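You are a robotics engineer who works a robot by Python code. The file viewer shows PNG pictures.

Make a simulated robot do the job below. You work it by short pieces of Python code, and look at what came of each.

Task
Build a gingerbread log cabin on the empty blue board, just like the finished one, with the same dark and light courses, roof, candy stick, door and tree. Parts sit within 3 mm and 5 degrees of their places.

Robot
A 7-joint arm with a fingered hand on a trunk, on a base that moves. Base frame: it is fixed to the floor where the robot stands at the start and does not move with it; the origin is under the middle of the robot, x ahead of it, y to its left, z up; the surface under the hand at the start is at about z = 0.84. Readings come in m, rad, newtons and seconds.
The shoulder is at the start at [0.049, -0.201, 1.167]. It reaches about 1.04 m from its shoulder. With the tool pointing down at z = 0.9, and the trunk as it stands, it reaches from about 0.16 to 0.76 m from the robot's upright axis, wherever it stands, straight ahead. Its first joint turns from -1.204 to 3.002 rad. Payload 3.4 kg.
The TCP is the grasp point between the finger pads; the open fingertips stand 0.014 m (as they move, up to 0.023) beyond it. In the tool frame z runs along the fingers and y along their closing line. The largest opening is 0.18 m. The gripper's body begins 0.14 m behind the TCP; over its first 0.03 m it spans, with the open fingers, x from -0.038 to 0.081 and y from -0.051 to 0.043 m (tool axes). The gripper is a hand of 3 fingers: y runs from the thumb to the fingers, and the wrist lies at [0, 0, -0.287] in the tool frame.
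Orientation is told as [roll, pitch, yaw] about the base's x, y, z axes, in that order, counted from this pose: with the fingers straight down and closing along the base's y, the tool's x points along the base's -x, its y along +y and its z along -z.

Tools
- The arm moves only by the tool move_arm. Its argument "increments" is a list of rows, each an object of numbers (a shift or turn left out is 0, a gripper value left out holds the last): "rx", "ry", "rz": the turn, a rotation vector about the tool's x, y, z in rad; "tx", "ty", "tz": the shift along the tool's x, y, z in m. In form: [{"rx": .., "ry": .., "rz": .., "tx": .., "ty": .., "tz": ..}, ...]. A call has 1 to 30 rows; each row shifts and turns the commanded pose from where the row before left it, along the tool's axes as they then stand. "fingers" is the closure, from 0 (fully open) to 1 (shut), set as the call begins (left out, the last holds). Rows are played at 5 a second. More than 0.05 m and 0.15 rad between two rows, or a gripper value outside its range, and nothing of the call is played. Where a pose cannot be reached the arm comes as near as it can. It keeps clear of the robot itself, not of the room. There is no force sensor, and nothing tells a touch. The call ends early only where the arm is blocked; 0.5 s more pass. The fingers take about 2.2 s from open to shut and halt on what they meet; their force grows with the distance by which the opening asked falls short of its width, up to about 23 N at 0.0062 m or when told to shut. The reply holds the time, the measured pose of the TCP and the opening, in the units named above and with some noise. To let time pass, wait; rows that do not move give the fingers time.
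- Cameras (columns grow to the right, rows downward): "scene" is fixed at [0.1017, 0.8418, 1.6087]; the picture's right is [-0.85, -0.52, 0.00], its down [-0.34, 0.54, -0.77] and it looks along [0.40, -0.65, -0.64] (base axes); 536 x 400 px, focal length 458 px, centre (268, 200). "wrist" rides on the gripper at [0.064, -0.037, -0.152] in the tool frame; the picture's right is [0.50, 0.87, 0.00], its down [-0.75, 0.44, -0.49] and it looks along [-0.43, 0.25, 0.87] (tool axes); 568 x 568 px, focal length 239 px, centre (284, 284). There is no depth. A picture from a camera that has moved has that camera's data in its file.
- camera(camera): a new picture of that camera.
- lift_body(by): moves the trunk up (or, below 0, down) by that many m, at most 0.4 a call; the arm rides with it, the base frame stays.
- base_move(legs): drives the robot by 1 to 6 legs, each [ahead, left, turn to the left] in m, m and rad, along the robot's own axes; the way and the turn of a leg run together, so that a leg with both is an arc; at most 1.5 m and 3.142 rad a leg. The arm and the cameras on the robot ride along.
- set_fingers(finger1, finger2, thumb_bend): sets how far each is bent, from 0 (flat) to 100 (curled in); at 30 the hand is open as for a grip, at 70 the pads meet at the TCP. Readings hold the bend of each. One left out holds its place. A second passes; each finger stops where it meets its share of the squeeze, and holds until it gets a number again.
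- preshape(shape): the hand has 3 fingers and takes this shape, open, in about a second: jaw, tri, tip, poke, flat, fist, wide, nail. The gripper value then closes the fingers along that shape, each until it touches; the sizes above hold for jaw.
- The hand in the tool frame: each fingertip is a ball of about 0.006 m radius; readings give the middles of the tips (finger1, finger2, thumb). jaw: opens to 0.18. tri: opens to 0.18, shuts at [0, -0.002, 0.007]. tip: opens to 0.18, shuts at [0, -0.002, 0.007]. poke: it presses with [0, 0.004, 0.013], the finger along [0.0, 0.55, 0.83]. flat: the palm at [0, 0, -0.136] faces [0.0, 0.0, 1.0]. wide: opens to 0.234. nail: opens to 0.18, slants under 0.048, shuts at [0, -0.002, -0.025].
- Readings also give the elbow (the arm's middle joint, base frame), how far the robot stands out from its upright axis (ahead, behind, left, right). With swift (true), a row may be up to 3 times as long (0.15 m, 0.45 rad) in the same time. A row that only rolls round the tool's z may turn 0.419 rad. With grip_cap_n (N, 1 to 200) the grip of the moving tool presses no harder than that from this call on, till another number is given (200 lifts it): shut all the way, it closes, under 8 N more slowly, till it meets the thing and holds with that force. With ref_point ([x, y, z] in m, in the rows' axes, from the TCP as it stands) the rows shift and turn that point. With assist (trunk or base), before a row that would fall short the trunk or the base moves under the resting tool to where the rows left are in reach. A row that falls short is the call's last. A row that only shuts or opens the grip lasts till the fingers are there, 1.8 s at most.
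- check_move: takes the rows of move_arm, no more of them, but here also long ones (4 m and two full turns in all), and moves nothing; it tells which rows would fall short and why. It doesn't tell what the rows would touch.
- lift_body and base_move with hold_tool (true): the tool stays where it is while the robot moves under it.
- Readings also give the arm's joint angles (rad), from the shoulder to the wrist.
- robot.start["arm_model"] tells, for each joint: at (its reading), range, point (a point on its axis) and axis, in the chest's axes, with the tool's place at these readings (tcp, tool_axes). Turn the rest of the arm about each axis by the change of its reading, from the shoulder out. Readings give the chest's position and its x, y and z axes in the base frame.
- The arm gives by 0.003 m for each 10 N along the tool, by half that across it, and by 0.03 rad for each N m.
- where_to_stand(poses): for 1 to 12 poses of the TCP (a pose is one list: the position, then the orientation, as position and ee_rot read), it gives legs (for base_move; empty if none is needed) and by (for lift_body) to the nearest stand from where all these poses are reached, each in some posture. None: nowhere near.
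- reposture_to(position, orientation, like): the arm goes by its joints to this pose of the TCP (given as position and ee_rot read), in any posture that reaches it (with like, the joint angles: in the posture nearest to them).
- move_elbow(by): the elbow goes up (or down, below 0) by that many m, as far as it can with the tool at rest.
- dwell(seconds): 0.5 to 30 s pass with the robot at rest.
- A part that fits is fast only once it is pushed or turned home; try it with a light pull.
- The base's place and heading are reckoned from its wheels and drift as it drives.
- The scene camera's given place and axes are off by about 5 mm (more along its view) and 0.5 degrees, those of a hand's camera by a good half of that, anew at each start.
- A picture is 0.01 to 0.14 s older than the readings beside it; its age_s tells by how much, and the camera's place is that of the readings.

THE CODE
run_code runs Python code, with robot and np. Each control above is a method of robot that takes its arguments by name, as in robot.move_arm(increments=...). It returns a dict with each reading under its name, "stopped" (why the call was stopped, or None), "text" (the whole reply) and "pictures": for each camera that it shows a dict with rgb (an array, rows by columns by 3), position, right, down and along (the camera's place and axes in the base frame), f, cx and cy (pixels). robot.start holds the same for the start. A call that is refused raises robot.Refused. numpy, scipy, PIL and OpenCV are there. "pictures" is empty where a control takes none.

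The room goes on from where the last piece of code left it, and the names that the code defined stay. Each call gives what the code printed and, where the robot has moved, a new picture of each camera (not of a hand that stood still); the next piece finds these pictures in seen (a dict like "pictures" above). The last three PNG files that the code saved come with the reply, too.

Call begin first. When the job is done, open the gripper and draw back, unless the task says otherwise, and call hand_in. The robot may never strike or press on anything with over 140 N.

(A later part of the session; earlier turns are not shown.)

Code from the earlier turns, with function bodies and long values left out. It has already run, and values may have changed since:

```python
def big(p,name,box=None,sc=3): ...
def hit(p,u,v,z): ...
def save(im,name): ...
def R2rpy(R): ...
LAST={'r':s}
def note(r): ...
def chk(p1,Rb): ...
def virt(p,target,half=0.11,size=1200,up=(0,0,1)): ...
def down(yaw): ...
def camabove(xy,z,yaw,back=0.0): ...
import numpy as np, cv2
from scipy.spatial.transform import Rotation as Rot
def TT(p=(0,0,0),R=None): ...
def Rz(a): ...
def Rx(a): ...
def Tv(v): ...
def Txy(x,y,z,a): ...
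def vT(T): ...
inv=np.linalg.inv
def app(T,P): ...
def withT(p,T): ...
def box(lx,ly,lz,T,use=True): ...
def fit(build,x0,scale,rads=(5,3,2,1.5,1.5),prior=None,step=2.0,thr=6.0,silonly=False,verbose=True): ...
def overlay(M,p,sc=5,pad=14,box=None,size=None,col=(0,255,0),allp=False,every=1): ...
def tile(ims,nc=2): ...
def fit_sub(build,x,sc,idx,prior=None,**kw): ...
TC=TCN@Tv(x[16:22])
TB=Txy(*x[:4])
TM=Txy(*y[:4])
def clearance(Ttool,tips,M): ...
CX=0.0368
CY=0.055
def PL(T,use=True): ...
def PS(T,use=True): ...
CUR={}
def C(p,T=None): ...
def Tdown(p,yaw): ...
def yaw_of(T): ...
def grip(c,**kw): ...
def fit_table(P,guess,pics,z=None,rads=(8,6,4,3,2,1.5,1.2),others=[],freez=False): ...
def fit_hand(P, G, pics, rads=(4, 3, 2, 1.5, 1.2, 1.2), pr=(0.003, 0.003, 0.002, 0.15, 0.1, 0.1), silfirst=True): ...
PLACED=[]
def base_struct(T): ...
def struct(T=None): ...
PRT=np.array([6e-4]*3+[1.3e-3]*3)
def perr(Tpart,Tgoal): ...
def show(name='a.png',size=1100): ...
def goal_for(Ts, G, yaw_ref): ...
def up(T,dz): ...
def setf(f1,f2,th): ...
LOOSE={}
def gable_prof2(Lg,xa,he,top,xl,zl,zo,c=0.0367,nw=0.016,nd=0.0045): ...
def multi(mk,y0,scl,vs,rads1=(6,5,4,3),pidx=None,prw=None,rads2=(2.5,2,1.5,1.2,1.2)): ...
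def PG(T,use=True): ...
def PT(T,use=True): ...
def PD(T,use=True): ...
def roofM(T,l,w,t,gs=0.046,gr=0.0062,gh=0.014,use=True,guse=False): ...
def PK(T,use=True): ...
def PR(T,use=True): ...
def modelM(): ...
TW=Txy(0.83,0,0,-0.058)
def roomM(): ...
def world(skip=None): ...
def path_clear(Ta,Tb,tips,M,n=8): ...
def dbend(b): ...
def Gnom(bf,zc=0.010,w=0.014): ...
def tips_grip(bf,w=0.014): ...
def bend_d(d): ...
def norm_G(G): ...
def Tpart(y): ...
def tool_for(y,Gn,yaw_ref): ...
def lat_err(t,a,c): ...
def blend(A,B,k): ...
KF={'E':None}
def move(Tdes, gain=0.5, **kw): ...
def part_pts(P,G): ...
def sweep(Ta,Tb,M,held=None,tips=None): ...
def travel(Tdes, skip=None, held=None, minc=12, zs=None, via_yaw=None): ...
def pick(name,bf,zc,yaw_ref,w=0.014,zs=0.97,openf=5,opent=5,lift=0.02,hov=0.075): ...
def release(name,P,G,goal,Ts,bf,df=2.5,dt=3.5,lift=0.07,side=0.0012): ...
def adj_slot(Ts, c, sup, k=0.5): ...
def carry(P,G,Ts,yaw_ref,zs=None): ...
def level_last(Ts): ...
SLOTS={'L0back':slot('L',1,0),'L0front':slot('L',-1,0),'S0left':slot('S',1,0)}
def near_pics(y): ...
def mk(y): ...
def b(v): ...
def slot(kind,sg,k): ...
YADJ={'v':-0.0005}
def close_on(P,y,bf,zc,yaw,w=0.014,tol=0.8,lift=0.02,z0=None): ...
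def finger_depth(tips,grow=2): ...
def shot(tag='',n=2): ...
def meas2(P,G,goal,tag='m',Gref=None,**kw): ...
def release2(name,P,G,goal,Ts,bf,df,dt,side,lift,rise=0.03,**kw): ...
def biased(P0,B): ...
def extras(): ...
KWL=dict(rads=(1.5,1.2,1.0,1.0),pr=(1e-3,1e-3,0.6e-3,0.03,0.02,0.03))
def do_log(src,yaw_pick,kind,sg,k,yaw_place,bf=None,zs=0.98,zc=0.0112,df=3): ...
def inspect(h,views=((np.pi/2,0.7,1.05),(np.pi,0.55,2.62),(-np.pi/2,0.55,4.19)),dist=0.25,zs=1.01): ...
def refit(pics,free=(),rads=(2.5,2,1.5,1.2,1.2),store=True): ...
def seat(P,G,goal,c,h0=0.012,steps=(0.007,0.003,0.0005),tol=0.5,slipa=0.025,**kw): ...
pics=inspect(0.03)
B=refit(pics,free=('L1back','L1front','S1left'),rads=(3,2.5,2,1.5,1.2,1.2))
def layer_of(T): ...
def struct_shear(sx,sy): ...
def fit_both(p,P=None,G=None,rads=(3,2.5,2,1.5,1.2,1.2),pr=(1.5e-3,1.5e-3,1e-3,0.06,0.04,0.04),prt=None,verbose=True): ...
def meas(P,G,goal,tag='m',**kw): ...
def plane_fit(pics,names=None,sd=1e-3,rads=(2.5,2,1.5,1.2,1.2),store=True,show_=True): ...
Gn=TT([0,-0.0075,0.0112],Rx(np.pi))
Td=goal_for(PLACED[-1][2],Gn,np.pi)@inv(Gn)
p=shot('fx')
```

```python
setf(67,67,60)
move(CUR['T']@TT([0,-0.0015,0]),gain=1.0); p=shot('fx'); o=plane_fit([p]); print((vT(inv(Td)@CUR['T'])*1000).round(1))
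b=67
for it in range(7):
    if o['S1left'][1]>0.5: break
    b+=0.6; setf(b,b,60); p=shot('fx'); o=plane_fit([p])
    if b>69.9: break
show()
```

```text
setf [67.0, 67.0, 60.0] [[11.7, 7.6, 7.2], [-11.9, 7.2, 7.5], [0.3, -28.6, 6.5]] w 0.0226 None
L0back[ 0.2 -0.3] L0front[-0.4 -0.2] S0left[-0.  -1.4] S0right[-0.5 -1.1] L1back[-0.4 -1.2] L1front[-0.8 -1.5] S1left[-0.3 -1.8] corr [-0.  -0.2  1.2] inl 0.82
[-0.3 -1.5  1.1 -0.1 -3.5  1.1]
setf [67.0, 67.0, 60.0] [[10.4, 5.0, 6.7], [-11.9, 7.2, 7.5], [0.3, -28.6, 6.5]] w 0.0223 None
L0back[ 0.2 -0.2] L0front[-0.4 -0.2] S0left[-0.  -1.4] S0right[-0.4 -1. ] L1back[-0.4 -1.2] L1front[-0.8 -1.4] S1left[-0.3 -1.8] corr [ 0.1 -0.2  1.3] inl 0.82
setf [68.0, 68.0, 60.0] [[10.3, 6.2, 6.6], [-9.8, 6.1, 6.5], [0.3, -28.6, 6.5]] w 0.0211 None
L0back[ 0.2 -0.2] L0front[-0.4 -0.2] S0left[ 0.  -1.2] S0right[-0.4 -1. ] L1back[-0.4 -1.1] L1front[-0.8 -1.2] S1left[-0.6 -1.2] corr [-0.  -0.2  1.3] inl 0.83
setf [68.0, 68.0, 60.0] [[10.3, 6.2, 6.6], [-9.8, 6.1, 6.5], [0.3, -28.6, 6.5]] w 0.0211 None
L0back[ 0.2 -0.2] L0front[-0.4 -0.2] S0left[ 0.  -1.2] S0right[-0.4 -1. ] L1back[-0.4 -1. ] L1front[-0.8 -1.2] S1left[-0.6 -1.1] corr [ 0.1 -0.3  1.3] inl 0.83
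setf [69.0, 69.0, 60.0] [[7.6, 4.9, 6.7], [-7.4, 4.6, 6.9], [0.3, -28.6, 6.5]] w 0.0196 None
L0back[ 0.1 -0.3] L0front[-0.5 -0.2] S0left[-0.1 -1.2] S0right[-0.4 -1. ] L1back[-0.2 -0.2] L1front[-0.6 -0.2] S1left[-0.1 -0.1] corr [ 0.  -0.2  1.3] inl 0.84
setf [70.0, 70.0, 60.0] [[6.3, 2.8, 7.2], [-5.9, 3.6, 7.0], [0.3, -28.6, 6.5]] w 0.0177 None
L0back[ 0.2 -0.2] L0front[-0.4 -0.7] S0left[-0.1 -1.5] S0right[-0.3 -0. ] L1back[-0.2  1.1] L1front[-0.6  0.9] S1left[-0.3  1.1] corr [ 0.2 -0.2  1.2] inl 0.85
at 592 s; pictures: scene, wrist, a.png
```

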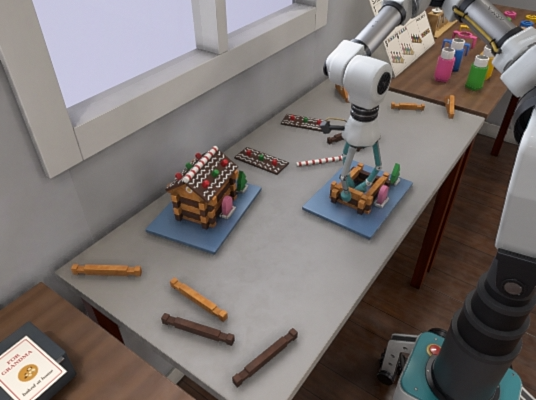

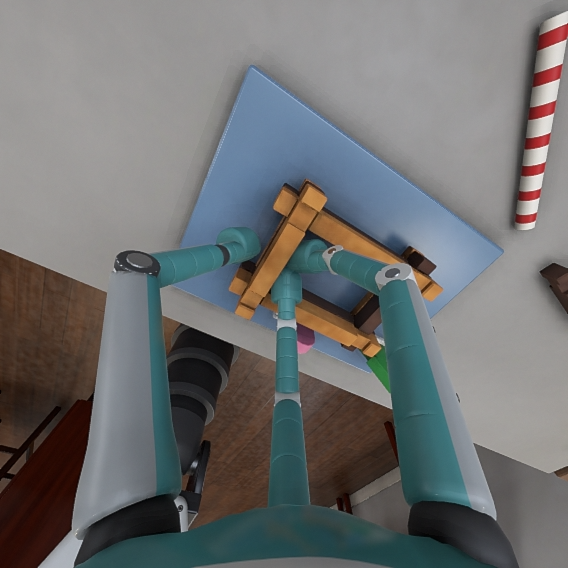

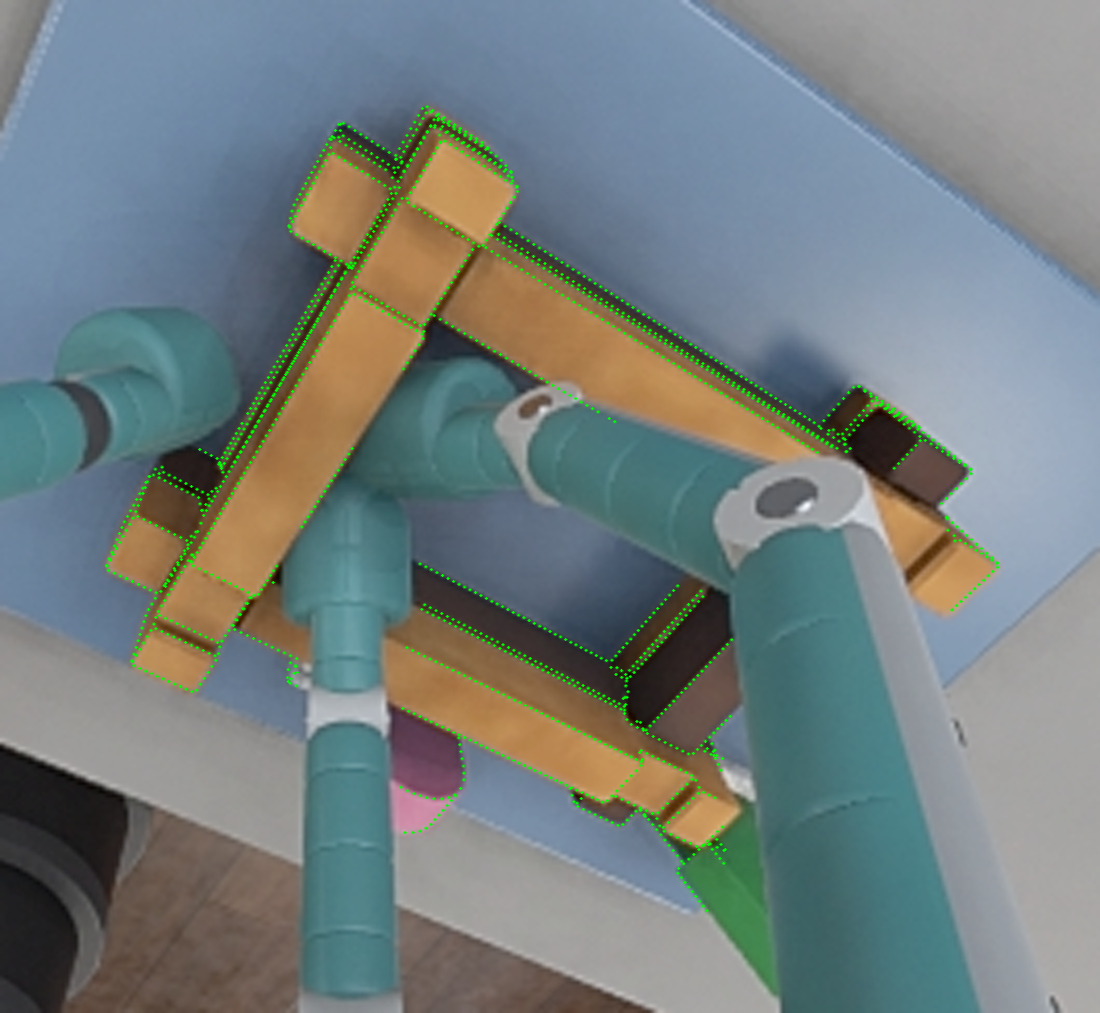

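```python
setf(65,65,62); p=shot('fx'); o=plane_fit([p])
setf(65,65,63); p=shot('fx'); o=plane_fit([p])
for it in range(3):
    if o['S1left'][1]<0.4: break
    move(CUR['T']@TT([0,0.0007,0]),gain=1.0); p=shot('fx'); o=plane_fit([p]); print((vT(inv(Td)@CUR['T'])*1000).round(1))
setf(65,65,60); p=shot('fx'); o=plane_fit([p])
```

```text
setf [65.0, 65.0, 62.0] [[14.9, 9.1, 7.7], [-15.6, 8.0, 6.9], [-0.4, -23.9, 7.5]] w 0.0212 None
L0back[ 0.3 -0.1] L0front[-0.4 -0.9] S0left[-0.1 -1.4] S0right[-0.3 -0.1] L1back[-0.1  1.2] L1front[-0.7  0.9] S1left[-0.2  1.2] corr [ 0.2 -0.4  1.1] inl 0.86
setf [65.0, 65.0, 63.0] [[14.9, 9.1, 7.7], [-15.4, 9.4, 6.7], [0.6, -22.4, 7.1]] w 0.0198 None
L0back[ 0.3 -0.1] L0front[-0.4 -1. ] S0left[-0.1 -0.2] S0right[-0.3 -0.1] L1back[-0.1  1.2] L1front[-0.7  1. ] S1left[-0.2  0.5] corr [ 0.1 -0.4  1.1] inl 0.85
L0back[ 0.3 -0.1] L0front[-0.4 -1.4] S0left[-0.2 -0.1] S0right[-0.3 -0.1] L1back[-0.1  1.1] L1front[-0.7  0.9] S1left[-0.2  0.5] corr [ 0.2 -0.4  1.1] inl 0.86
[-0.2 -1.7  0.9 -0.5 -3.5  0.9]
L0back[ 0.3 -0. ] L0front[-0.4 -1.1] S0left[-0.  -0.1] S0right[-0.3 -0. ] L1back[-0.   1.1] L1front[-0.7  1. ] S1left[-0.3 -0. ] corr [-0.   0.2  0.9] inl 0.86
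[-0.5 -1.   1.  -1.2 -4.2  1.4]
setf [65.0, 65.0, 60.0] [[14.9, 9.1, 7.7], [-15.4, 9.4, 6.7], [-0.2, -28.2, 7.0]] w 0.0256 None
L0back[ 0.3 -0. ] L0front[-0.4 -0.5] S0left[-0.  -0.1] S0right[-0.3 -0. ] L1back[-0.   1.1] L1front[-0.6  0.9] S1left[-0.4 -0. ] corr [-0.   0.2  1. ] inl 0.85
at 598 s; pictures: scene, wrist
```

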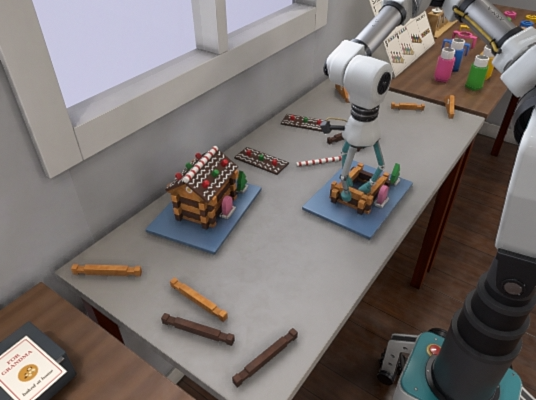

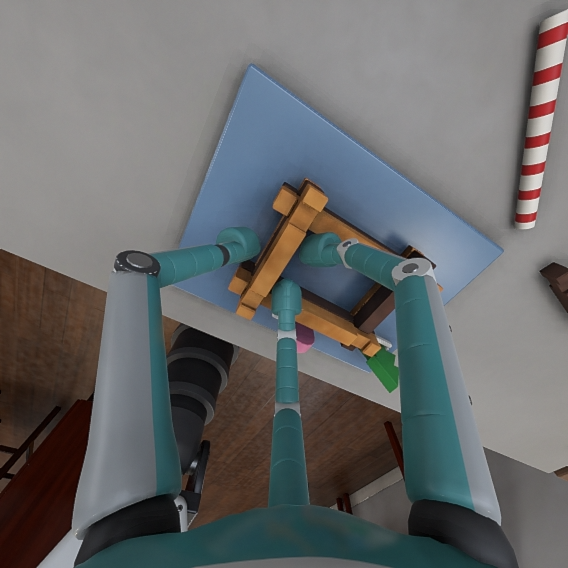

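```python
move(up(CUR['T'],0.025),step=0.006); move(up(CUR['T'],0.05))
pics=inspect(0.03)
B=refit(pics,free=('S1left',),rads=(2.5,2,1.5,1.2,1.2)); save(tile([overlay(*b_,size=750) for b_ in B]),'a.png')
```

```text
grip 0.0 w 0.18 [30.0, 30.0, 28.0] [[0.0832, 0.0492, 0.0082], [-0.0828, 0.0476, 0.0083], [-0.0006, -0.097, 0.0072]]
grip 0.75 w 0.044 [60.0, 60.0, 60.0] [[0.0258, 0.0135, 0.0083], [-0.0252, 0.0146, 0.0073], [-0.0004, -0.0285, 0.0076]]
fit n=6605 med=0.19 inl=0.87
L0back    mm [-0.52 -0.07 -0.29] deg [-0.   -0.   -0.33]
L0front   mm [-0.39  0.48 -0.33] deg [-0.   -0.   -0.24]
S0left    mm [-0.31 -0.08 -0.33] deg [ 0.    0.   -0.25]
S0right   mm [-0.66 -0.   -0.23] deg [-0.   0.  -0.1]
door      mm [-0.55  0.01 -0.07] deg [ 0.23 -0.46 -0.23]
tree      mm [ 1.03  0.01 -0.2 ] deg [ 0.09 -0.86 -0.54]
L1back    mm [ 0.38  0.52 -0.34] deg [ 0.   -0.   -0.12]
L1front   mm [ 0.67  0.8  -0.3 ] deg [-0.   -0.   -0.11]
S1left    mm [-1.01 -0.11 -0.48] deg [-0.01  0.16 -0.14]
at 629 s; pictures: scene, wrist, a.png
```

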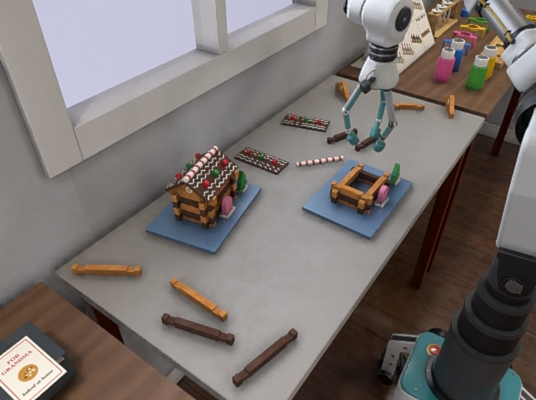

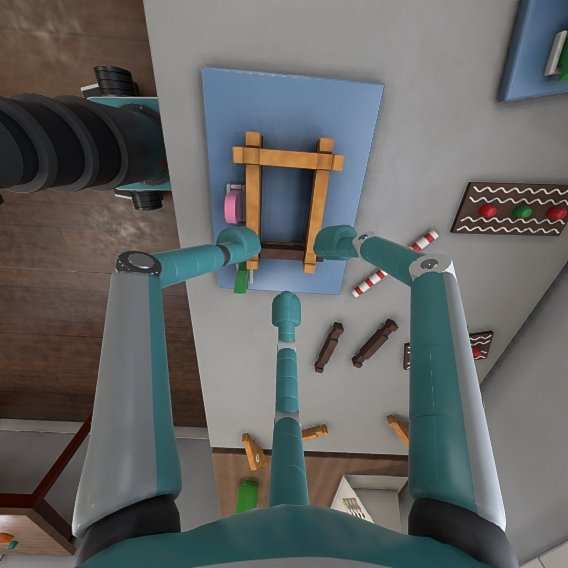

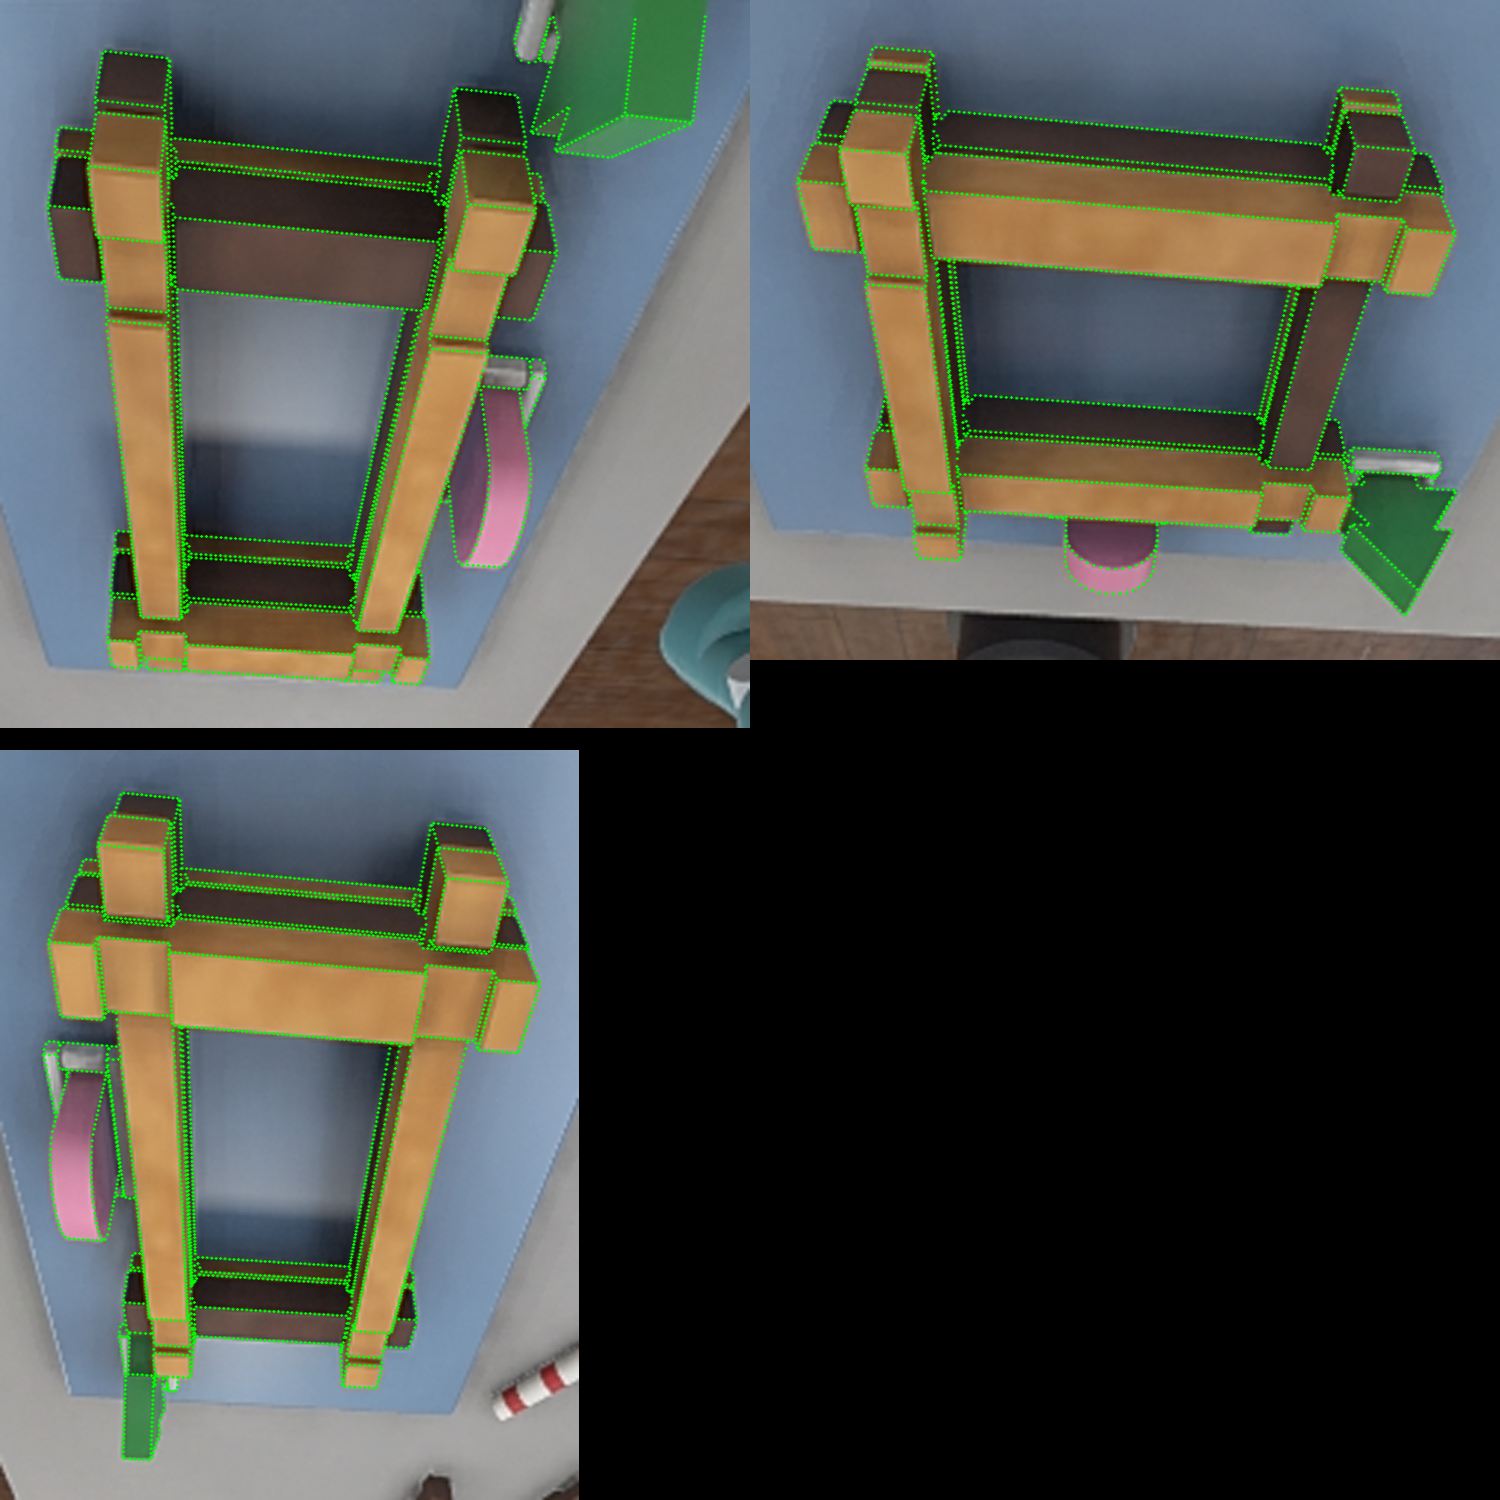

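```python
def close_on(P,y,bf,zc,yaw,w=0.014,tol=0.8,lift=0.02,z0=None):
    Gn=Gnom(bf,zc,w); Gn[1,3]+=YADJ['v']
    for it in range(5):
        p=shot('g'); y,info=fit_table(P,y,[p],z0,rads=(3,2,1.5,1.2),freez=True)
        Td=tool_for(y,Gn,yaw); e=vT(inv(Td)@p['T0'])*1000; print('  err',e.round(1))
        if info['inl']<0.6: raise RuntimeError('bad fit')
        if np.abs(e[:3]).max()<tol+0.1*it and abs(e[5])<10: break
        move(Td,step=0.005,gain=0.7)
    G=norm_G(inv(CUR['T'])@Tpart(y))
    Gf,info=fit_hand(P,G,[p],rads=(1.5,1.2,1.0,1.0),pr=(1e-3,1e-3,0.6e-3,0.03,0.03,0.03)); bv=vT(inv(G)@Gf)
    if abs(bv[3])>0.03 or abs(bv[4])>0.05 or np.abs(bv[:3]).max()>0.001: print('  bias rejected',bv); bv*=0; Gf=G
    CUR['bias']=Tv(bv); print('  bias',(bv*1000).round(1))
    bt=bend_d(-(Gn[1,3]-w/2-0.0045))
    setf(bf-1,bf-1,int(bt-1.5)); setf(bf,bf,int(bt-0.7)); setf(bf,bf,int(bt+4.5))
    p=shot('g'); G,info=fit_hand(P,Gf,[p],rads=(3,2.5,2,1.5,1.2,1.2),pr=(1.5e-3,2e-3,0.7e-3,0.04,0.04,0.04))
    if lift:
        move(up(CUR['T'],lift),step=0.007); p=shot('l'); G,info=fit_hand(P,G,[p],rads=(2.5,2,1.5,1.2,1.2),pr=(1.5e-3,1.5e-3,0.7e-3,0.05,0.05,0.05)); print(LAST['r']['bend'],LAST['r']['fingertips'])
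        ang=np.degrees(Rot.from_matrix(Rx(np.pi).T@G[:3,:3]).as_euler('xyz'))
        if info['inl']<0.8 or np.abs(ang).max()>6: CUR['G']=G; save(overlay(P(G),withT(CUR['p'],TC),size=900,pad=40),'a.png'); raise RuntimeError('odd hand fit')
    return G
def release2(name,P,G,goal,Ts,bf,df,dt,side,lift,rise=0.03,w=0.014,zb=0.007,**kw):
    yc=G[1,3]+G[1,2]*(zb-G[2,3])/G[2,2]
    bt=int(np.floor(bend_d(-(yc-w/2-0.006-0.0045))))
    setf(bf-df,bf-df,bt); G2,t,a=meas(P,G,goal,'released',**kw); Tp=CUR['T']@G2; p1=CUR['p']
    tp=np.array(LAST['r']['fingertips']); yc=G2[1,3]+G2[1,2]*(zb-G2[2,3])/G2[2,2]
    gf=tp[:2,1].min()-0.006-(yc+w/2); gt=(yc-w/2)-(tp[2,1]+0.006); side=float(np.clip((gt-gf)/2,0,0.002)) if gf<0.0025 else 0
    print('gaps fingers %.1f thumb %.1f side %.1f'%(gf*1e3,gt*1e3,side*1e3))
    T1=CUR['T']@TT([0,side,0])
    move(up(T1,0.002),gain=1.0); move(up(T1,rise),step=0.006); move(up(T1,lift)); p2=shot('after')
    Tp=inv(TB)@Tp
    if (inv(Ts)@Tp)[0,0]<0: Tp=Tp@TT(R=Rz(np.pi))
    t,a=perr(Tp,Ts); print('at release',t.round(1),a.round(1))
    if abs(t[2])<1.5 and np.abs(a[:2]).max()<2.5: Tp=Ts@Txy(t[0]/1000,t[1]/1000,0,np.radians(a[2]))
    else: print('NOT LEVEL')
    PLACED.append((name,P,Tp))
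def do_log(src,yaw_pick,kind,sg,k,yaw_place,bf=None,zs=0.98,zc=0.0112,df=3):
    bf=bf or (62 if kind=='L' else 67)
    name=kind+str(k)+({1:'back',-1:'front'} if kind=='L' else {1:'left',-1:'right'})[sg]
    sup=['S%dleft'%(k-1),'S%dright'%(k-1)] if kind=='L' else ['L%dback'%k,'L%dfront'%k]
    c=CY if kind=='L' else CX
    YADJ['v']=-0.0005 if kind=='L' else 0.0005
    if src is not None:
        P0,G=pick(src,bf,zc,yaw_pick,zs=zs); Bs=Tv(vT(CUR['bias'])*0.8); CUR['held']=(P0,biased(P0,Bs),G@inv(Bs))
    P0,P,G=CUR['held']
    Ts=slot(kind,sg,k); Ta=adj_slot(Ts,c,sup,0.6); SLOTS[name]=Ts
    G,goal=carry(P,G,Ta,yaw_place,zs=zs); CUR['held']=(P0,P,G); CUR['goal']=goal
    cl=sweep(up(goal,0.028)@inv(G),goal@inv(G),extras(),held=part_pts(P,G)); print('door/tree clearance',cl)
    if cl[0]<3: raise RuntimeError('door/tree clearance')
    G=seat(P,G,goal,c,**KWL); CUR['held']=(P0,P,G)
    release2(name,P,G,goal,Ts,bf,df,0,0,0.07,rise=0.024,**KWL)
    PLACED[-1]=(name,P0,PLACED[-1][2]); CUR['held']=None
    plane_fit([CUR['p']],names=[n for n,_,_ in PLACED[-5:]],sd=0.6e-3); show()
def meas(P,G,goal,tag='m',verbose=None,**kw):
    p=shot(tag); T,G=fit_both(p,P,G,**kw); t,a=perr(T@G,goal)
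    print(tag,'mm',t.round(1),'deg',a.round(1),'| hand',(G[:3,3]*1000).round(1),np.degrees(Rot.from_matrix(Rx(np.pi).T@G[:3,:3]).as_euler('xyz')).round(1),'|',CUR['q'])
    return G,t,a
do_log('LS2',3.59,'S',-1,1,np.pi)
```

```text
setf [62.0, 62.0, 60.0] [[21.0, 11.1, 7.5], [-21.2, 12.7, 6.7], [-0.4, -28.5, 7.6]] w 0.031 None
LS2 yaw 3.59 approach clearance (83.0, 3)
table fit [ 0.4493 -0.5978 -2.6937  0.8495] n 200 med 0.08 inl 0.87
table fit [ 0.4501 -0.5977 -2.6938  0.85  ] n 253 med 0.13 inl 0.88
table fit [ 0.4494 -0.597  -2.694   0.8509] n 288 med 0.10 inl 0.86
  err [ 1.4  1.3 -0.2  0.  -1.  -4.5]
table fit [ 0.4495 -0.5971 -2.6946  0.8503] n 289 med 0.10 inl 0.87
  err [ 0.3 -0.1 -0.3  2.1 -0.1  4.4]
in hand mm [-0.1  -5.01 11.77] deg [-0.25  0.85  0.09] n 390 med 0.12 inl 0.92 sd [0.15 0.1  0.4  7.83 7.29 2.17]
  bias [ 0.2 -0.1 -0.2 -2.2 15.1 -2.9]
setf [66.0, 66.0, 63.0] [[12.5, 7.5, 7.1], [-13.5, 8.7, 6.6], [0.8, -23.1, 8.0]] w 0.0177 None
setf [67.0, 67.0, 64.0] [[11.3, 6.5, 7.6], [-10.5, 6.6, 6.7], [0.1, -20.7, 6.4]] w 0.0141 None
setf [67.0, 67.0, 68.0] [[10.8, 7.4, 7.6], [-11.6, 7.4, 7.1], [0.9, -15.4, 9.2]] w 0.0104 None
in hand mm [-0.43 -4.33 11.83] deg [-0.2   0.2  -0.41] n 346 med 0.12 inl 0.86 sd [0.13 0.11 0.43 8.86 7.95 2.31]
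in hand mm [-0.53 -4.4  12.06] deg [-1.45  1.07 -0.51] n 345 med 0.16 inl 0.88 sd [0.16 0.11 0.48 8.52 9.16 2.35]
[67.0, 67.0, 68.0] [[0.0108, 0.0074, 0.0076], [-0.0116, 0.0074, 0.0071], [0.0007, -0.016, 0.0094]]
support offsets mm [[-0.64, 0.38], [-0.91, 0.67]]
seat clearance (np.float64(2.6), 71, 0, 1)
m mm [ 2.2 -1.1 59.3] deg [-0.3  2.1 -0.3] | hand [-0.3 -4.4 12.2] [-1.6  2.2 -0.7] | corr [ 0.4 -0.5  0.7] lean [ 0.4 -0.3] s0.91 h0.94
m mm [ 0.   1.  28.4] deg [ 0.  -0.3 -0.3] | hand [-0.4 -4.3 12.7] [-1.4  2.  -0.7] | corr [ 0.2 -0.4  0.7] lean [ 0.4 -0.4] s0.92 h0.97
door/tree clearance (18.4, 1)
align mm [ 0.2 -0.2 10.7] deg [ 0.3 -0.2  0.3] | hand [-0.4 -4.3 12.8] [-1.3  1.9 -0.7] | corr [-0.1 -0.4  0.9] lean [ 0.3 -0.3] s0.88 h0.97
align mm [ 0.1 -0.3 10.8] deg [ 0.3 -0.1  0.3] | hand [-0.5 -4.3 12.8] [-1.3  2.  -0.7] | corr [-0.1 -0.4  0.9] lean [ 0.3 -0.3] s0.88 h0.97
down7 mm [-0.3  0.7  7. ] deg [ 0.1  0.2 -0.2] | hand [-0.3 -4.3 12.7] [-1.2  1.9 -0.6] | corr [-0.6  0.1  0.3] lean [ 0.4 -0.2] s0.87 h0.97
down3 mm [-0.4 -0.1  3.7] deg [ 0.1  0.2 -0.2] | hand [-0.3 -4.4 12.6] [-1.2  1.8 -0.6] | corr [-0.5 -0.5  0.2] lean [ 0.4 -0.3] s0.86 h0.97
down0 mm [-0.1 -0.1  0.7] deg [-0.3 -0.1 -0.2] | hand [-0.4 -4.4 12.7] [-1.2  1.8 -0.6] | corr [0.3 0.1 0.2] lean [ 0.3 -0.2] s0.85 h0.96
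setf [64.0, 64.0, 63.0] [[17.0, 9.9, 7.7], [-16.9, 9.7, 7.1], [0.0, -22.3, 6.6]] w 0.021 None
released mm [0.5 0.2 0.7] deg [ 0.5 -0.5  0. ] | hand [ 0.2 -4.7 12.9] [-0.5  1.4 -0.4] | corr [0.3 0.2 0.2] lean [ 0.3 -0.2] s0.85 h0.92
gaps fingers 1.4 thumb 4.6 side 1.6
at release [0.1 0.5 0.7] [ 0.5 -0.5 -0.1]
L1back[-0.6  0.4] L1front[-0.7  0.5] S1left[-0.8 -0.4] S1right[-0.3  0.3] corr [-0.3  0.1  0.7] inl 0.85
at 665 s; pictures: scene, wrist, a.png
```

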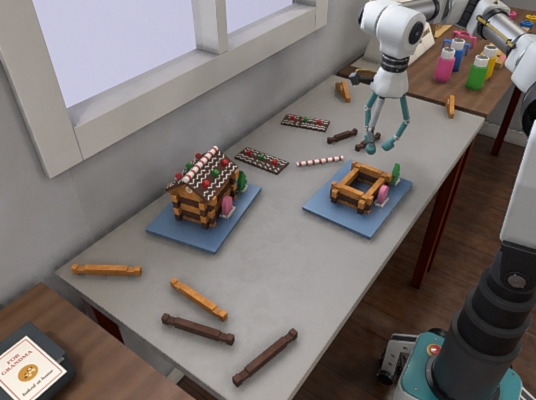

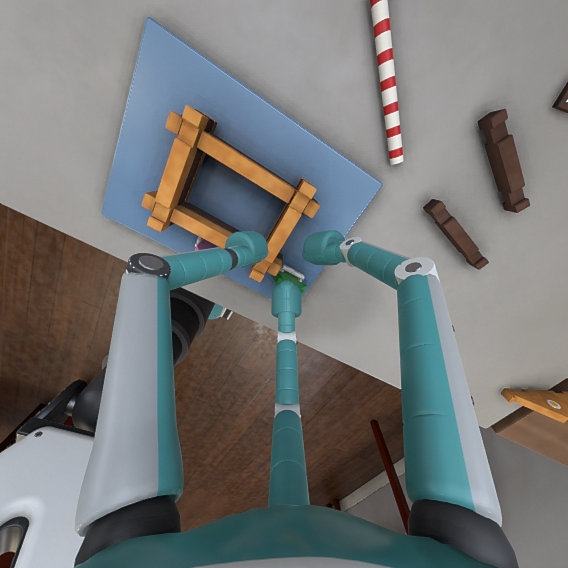

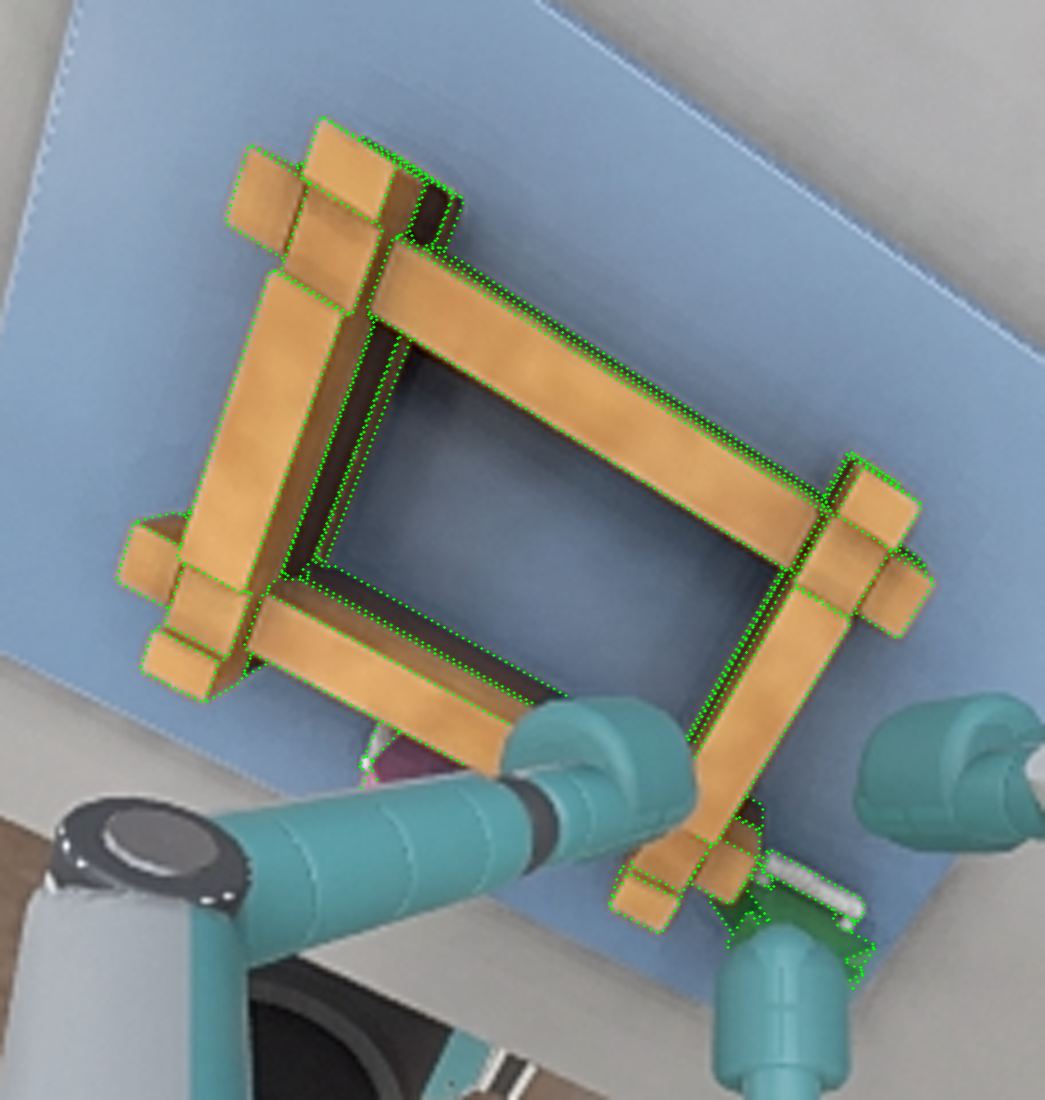

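```python
S1=dict(seen['scene'])
def segS(a,b,z=0.8595):
    A=hit(S1,a[0]/3,a[1]/3,z);B=hit(S1,b[0]/3,b[1]/3,z); return np.array([(A[0]+B[0])/2,(A[1]+B[1])/2,np.arctan2(B[1]-A[1],B[0]-A[0])])
print('check DL1',segS((925,688),(1085,768)),[0.3747,0.1312],'LL1',segS((857,745),(800,890)),[0.4406,0.2748])
for n,a,b in[('DL3',(490,948),(698,1012)),('DL4',(708,1135),(884,992)),('LL3',(517,842),(678,942)),('LL4',(218,800),(422,806))]:
    g=segS(a,b); print(n,g); LOOSE[n]=(PL,np.r_[g,0.8502])
for n in('DL3','DL4','LL3','LL4'):
    y=LOOSE[n][1]
    for yr in(y[2],y[2]+np.pi):
        Td=tool_for(y,Gnom(62,0.0112),yr); print(n,round(yaw_of(Td),2),robot.where_to_stand(poses=[list(map(float,Td[:3,3]))+list(map(float,R2rpy(Td[:3,:3])))])['text'][:200].replace('\n',' | '))
print(LAST['r']['text'])
```

```text
check DL1 [0.36464 0.12472 3.04199] [0.3747, 0.1312] LL1 [0.43235 0.26976 1.8199 ] [0.4406, 0.2748]
DL3 [ 0.49061  0.46993 -2.92249]
DL4 [ 0.34668  0.44912 -1.85224]
LL3 [0.53347 0.41278 3.07667]
LL4 [ 0.75226  0.45507 -2.62772]
DL3 3.36 legs: [[0.15, 0.15, 0.0]] | by: 0.0
DL3 0.22 legs: [[0.15, 0.15, 0.0]] | by: 0.0
DL4 4.43 legs: [[0.0, 0.15, 0.0]] | by: 0.0
DL4 1.29 legs: [[0.0, 0.15, 0.0]] | by: 0.0
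LL3 3.08 legs: [[0.15, 0.15, 0.0]] | by: 0.0
LL3 6.22 legs: [[0.15, 0.15, 0.0]] | by: 0.0
LL4 3.66 legs: [[0.15, 0.225, 0.0], [0.0, 0.0, 0.524]] | by: 0.0
LL4 0.51 legs: [[0.15, 0.225, 0.0], [0.0, 0.0, 0.524]] | by: 0.0
clock: 664.8
position: [0.3936, -0.1278, 0.9773]
ee_rot: [-0.016, 0.037, 3.084]
width: 0.0215
shape: fingers
bend: [64.0, 64.0, 63.0]
fingertips: [[0.017, 0.0099, 0.0077], [-0.0169, 0.0097, 0.0071], [0.0, -0.0223, 0.0066]]
joint angles: [1.827, 0.874, -1.531, 2.145, -1.414, 1.635, -0.237]
elbow: [0.3085, -0.4743, 1.2309]
joints allow a turn about the tool's z of: [3.316, -2.618]
trunk travel left (down, up): [-0.291, 0.252]
robot x, y, heading: [0.0022, 0.0001, -0.001]
stands out: [0.494, 0.255, 0.238, 0.55]
chest position: [0.0281, -0.0051, 1.1834]
chest axes: [[0.9965, 0.0004, -0.0836], [0.0, 1.0, 0.0042], [0.0836, -0.0042, 0.9965]]
at 665 s; pictures: scene, wrist
```

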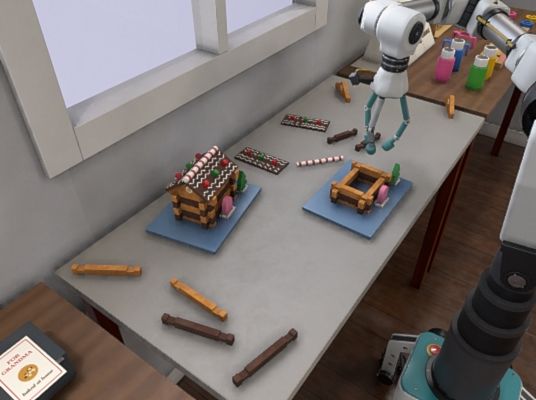

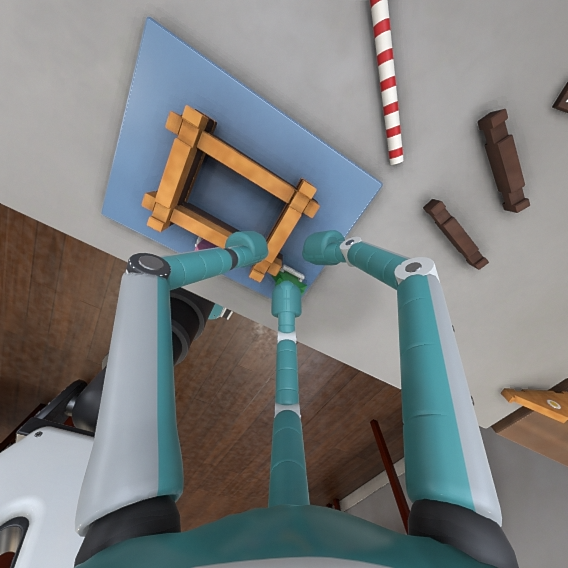

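```python
for n in('DL3','DL4','LL3','LL4'): LOOSE[n][1][:2]+=[0.009,0.006]
print('far leg foot',hit(S1,415,287,0.0),'neighbour',hit(S1,495,155,0.0))
move(up(CUR['T'],0.05)); grip(0.0)
pp,Rb=np.array([0.27,0.22,1.05]),down(0.35)
travel(TT([0.33,0.15,1.05],down(0.9)),via_yaw=0.9); print(chk(pp,Rb)); move(TT(pp,Rb)); p=shot('floor')
big(p,'a.png',sc=2.5)
```

```text
far leg foot [ 0.23716 -0.63139  0.     ] neighbour [ 0.14207 -1.92051  0.     ]
grip 0.0 w 0.1797 [30.0, 30.0, 30.0] [[0.084, 0.0486, 0.0073], [-0.0836, 0.048, 0.0067], [0.0005, -0.0965, 0.0069]]
every row is in reach
fingertips at the last pose, as now bent (base frame): [[0.175, 0.238, 1.044], [0.334, 0.295, 1.044], [0.304, 0.131, 1.044]]
at 676 s; pictures: scene, wrist, a.png
```

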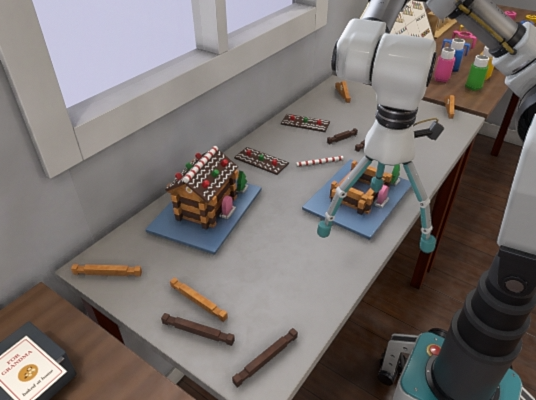

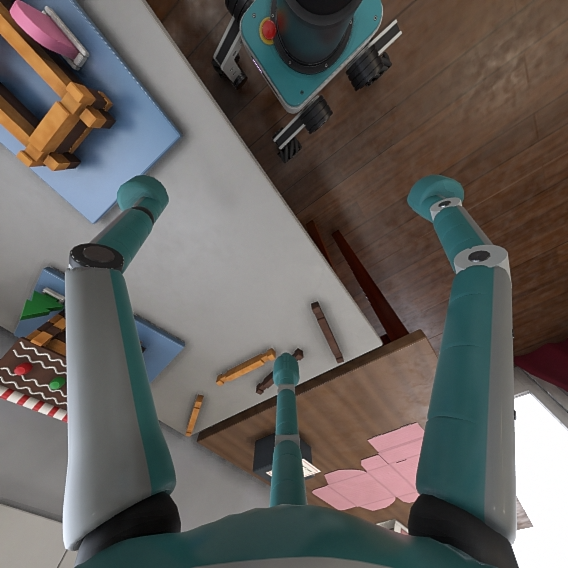

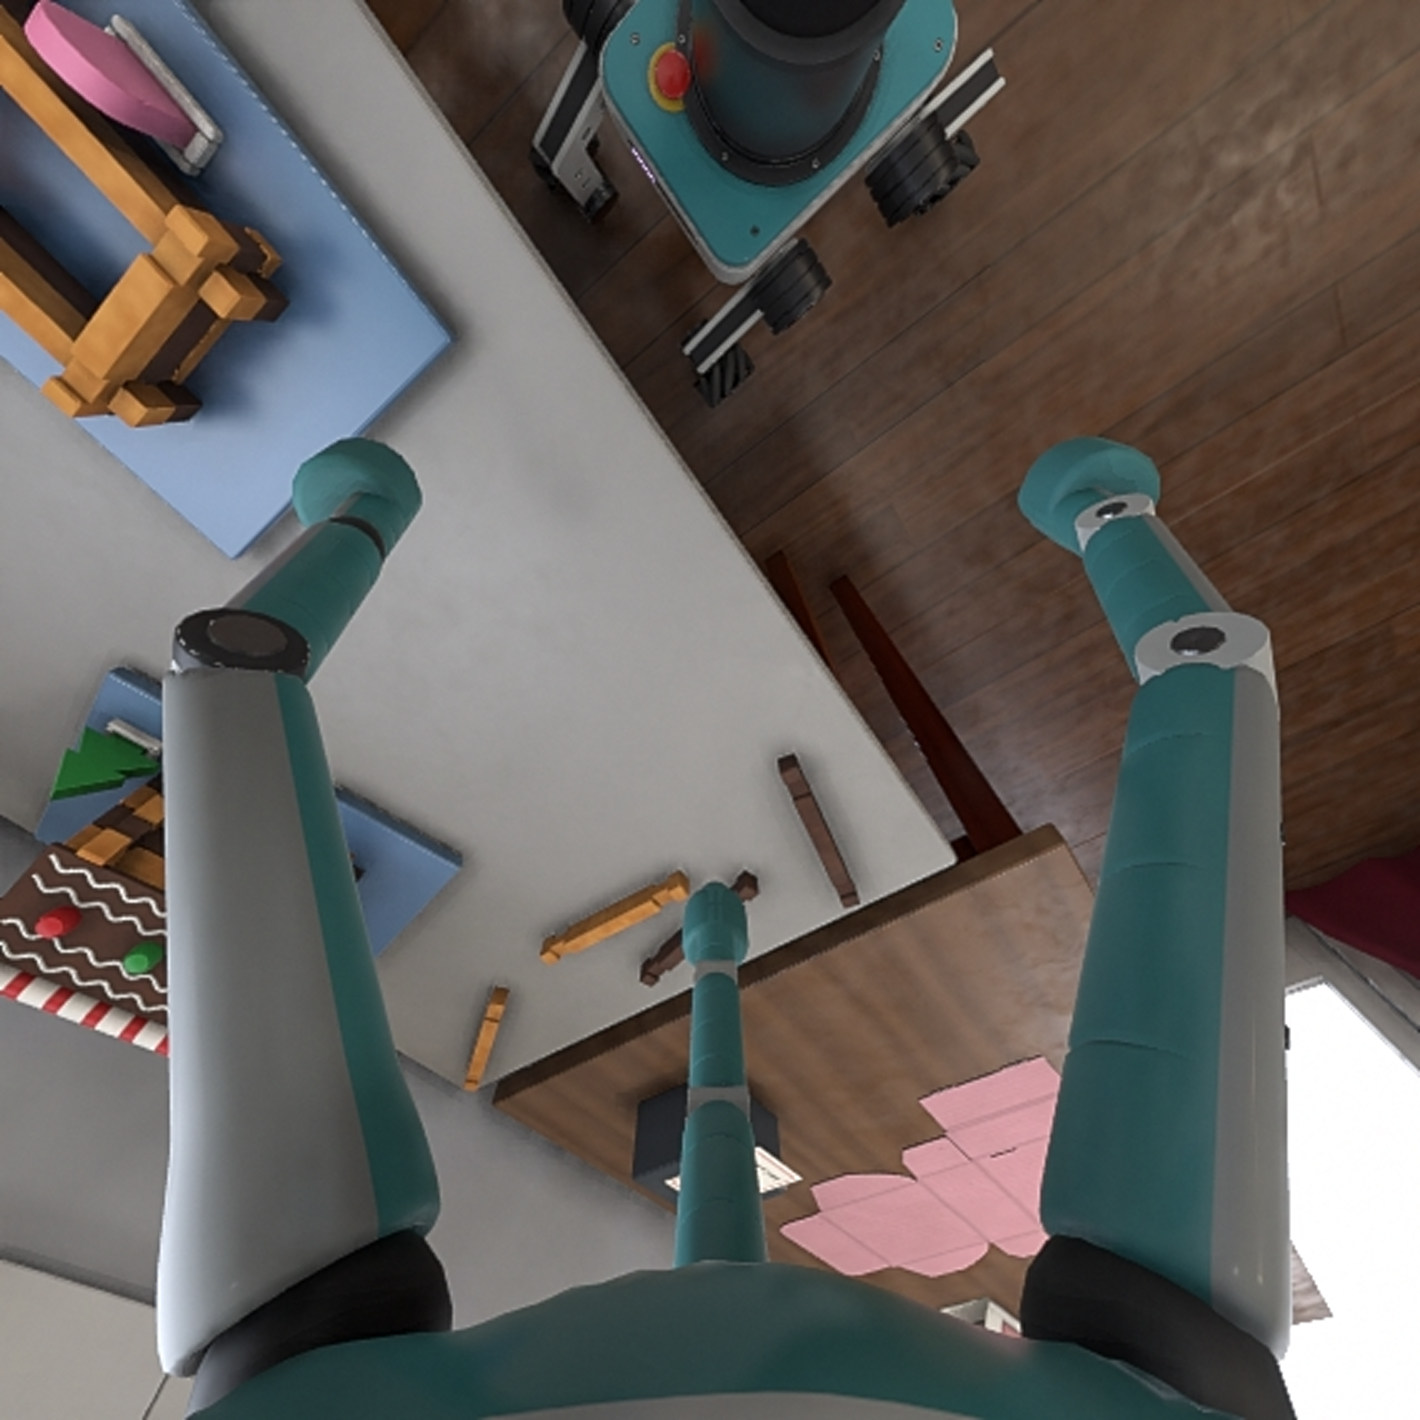

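```python
c=C(p)
for n,(u,v),z in[('grey leg',(767,560),0),('grey leg',(783,551),0),('brown leg',(830,583),0),('brown leg',(847,575),0),('wheel FL',(714,408),0.03),('wheel FL',(752,372),0.03),('arm FL',(683,350),0.12),('FR',(600,222),0.03),('FR',(530,160),0.1),('RL',(895,228),0.05),('RL',(1005,80),0.1),('body',(735,282),0.3)]:
    print(n,hit(c,u/2.5,v/2.5,z).round(3))
print('table corner',hit(c,957/2.5,862/2.5,0.84).round(3),'brown corner',hit(c,1066/2.5,843/2.5,0.84).round(3))
print(LAST['r']['text'])
am=robot.start['arm_model']; print(am['range'])
```

```text
grey leg [0.343 0.494 0.   ]
grey leg [0.307 0.5   0.   ]
brown leg [0.271 0.616 0.   ]
brown leg [0.234 0.624 0.   ]
wheel FL [0.25  0.211 0.03 ]
wheel FL [0.165 0.21  0.03 ]
arm FL [0.234 0.115 0.12 ]
FR [ 0.224 -0.099  0.03 ]
FR [ 0.251 -0.193  0.1  ]
RL [-0.118  0.196  0.05 ]
RL [-0.296  0.153  0.1  ]
body [0.136 0.108 0.3  ]
table corner [0.287 0.559 0.84 ] brown corner [0.21  0.596 0.84 ]
clock: 675.7
position: [0.2678, 0.2193, 1.0496]
ee_rot: [0.007, -0.002, 0.354]
width: 0.1797
shape: jaw
bend: [30.0, 30.0, 30.0]
fingertips: [[0.084, 0.0486, 0.0073], [-0.0836, 0.048, 0.0067], [0.0005, -0.0965, 0.0069]]
joint angles: [2.279, -0.12, -1.644, 1.686, -0.97, 1.37, 2.939]
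elbow: [0.3559, -0.1244, 1.3863]
joints allow a turn about the tool's z of: [0.698, -6.109]
trunk travel left (down, up): [-0.28, 0.263]
robot x, y, heading: [0.0022, 0.0001, -0.001]
stands out: [0.438, 0.255, 0.304, 0.267]
chest position: [0.0311, -0.0019, 1.1735]
chest axes: [[0.9955, 0.0001, -0.0943], [0.0, 1.0, 0.0007], [0.0943, -0.0007, 0.9955]]
[[-1.15192, 2.96706], [-0.40143, 2.56563], [-2.56563, 2.56563], [0.03491, 2.51327], [-2.86234, 2.86234], [-2.00713, 2.00713], [-3.00197, 3.00197]]
at 676 s; pictures: none, as the robot has not moved
```

```python
travel(Tdown([0.40,-0.20,1.05],2.3),via_yaw=2.3)
r=note(robot.base_move(legs=[[0.0,0.30,0.0]])); print(r['text']); KF['E']=None
p=shot('b')
def relocalize(views=None,hz=0.99):
    global TB,TM,TW
    pics=[]
    for yaw in(views or (1.6,3.1)):
        pp,Rb=camabove(TB[:2,3],hz,yaw,0.02); travel(TT(pp,Rb),via_yaw=yaw,minc=20); pics.append(shot('loc'))
    n=len(pics); c0=TB[:3,3].copy()
    def D(v): return TT(c0)@Txy(v[0],v[1],v[3],v[2])@TT(-c0)
    def b(v,board=True):
        T=D(v)@TB; M=struct(T)+([box(0.187,0.258,0.012,T@TT([0,0,-0.012]))] if board else [])
        return [(M,C(p,p['T0']@Tv(v[4+6*k:10+6*k]))) for k,p in enumerate(pics)]
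    w=np.r_[1,1,1,0.5e-3,np.tile(PRT,n)]; scl=np.r_[1e-3,1e-3,1e-2,1e-3,np.tile([1e-3]*3+[4e-3]*3,n)]
    v,info=fit_sub(lambda v:[([M[-1]],p) for M,p in b(v)],np.zeros(4+6*n),scl,[0,1,2],rads=(25,18,12,8,5,3),silonly=True,verbose=False)
    print('coarse',v[:3])
    v,info=fit(lambda v:b(v,False),v,scl,rads=(2.5,2,1.5,1.2,1.2),prior=lambda v:v/w,step=1.5); print('shift',v[:4])
    save(tile([overlay(*b_,size=750) for b_ in b(v,False)]),'a.png')
    if info['inl']<0.75: raise RuntimeError('relocalize failed')
    Dv=D(v); TB=Dv@TB; TM=Dv@TM; TW=Dv@TW
    for k,(P_,y) in list(LOOSE.items()):
        T=Dv@Tpart(y); LOOSE[k]=(P_,np.array([T[0,3],T[1,3],y[2]+v[2],y[3]]))
grip(0.0); relocalize()
```

```text
clock: 682.8
position: [0.4015, 0.0815, 1.0497]
ee_rot: [-0.013, -0.005, 2.297]
width: 0.1797
shape: jaw
bend: [30.0, 30.0, 30.0]
fingertips: [[0.084, 0.0486, 0.0073], [-0.0836, 0.048, 0.0067], [0.0005, -0.0965, 0.0069]]
joint angles: [1.916, 1.025, -1.403, 2.042, -1.276, 1.845, 0.342]
elbow: [0.2647, -0.2209, 1.2321]
trunk travel left (down, up): [-0.28, 0.262]
robot x, y, heading: [-0.0004, 0.2924, 0.005]
stands out: [0.511, 0.271, 0.253, 0.605]
chest position: [0.0304, 0.2785, 1.1744]
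chest axes: [[0.9956, 0.0006, -0.0933], [0.0007, 0.9999, 0.0134], [0.0933, -0.0135, 0.9955]]
grip 0.0 w 0.1797 [30.0, 30.0, 30.0] [[0.084, 0.0486, 0.0073], [-0.0836, 0.048, 0.0067], [0.0005, -0.0965, 0.0069]]
coarse [-0.00031 -0.00377 -0.001  ]
fit n=4164 med=0.18 inl=0.85
shift [ 0.0002  -0.00386 -0.00158  0.0003 ]
at 696 s; pictures: scene, wrist, a.png
```

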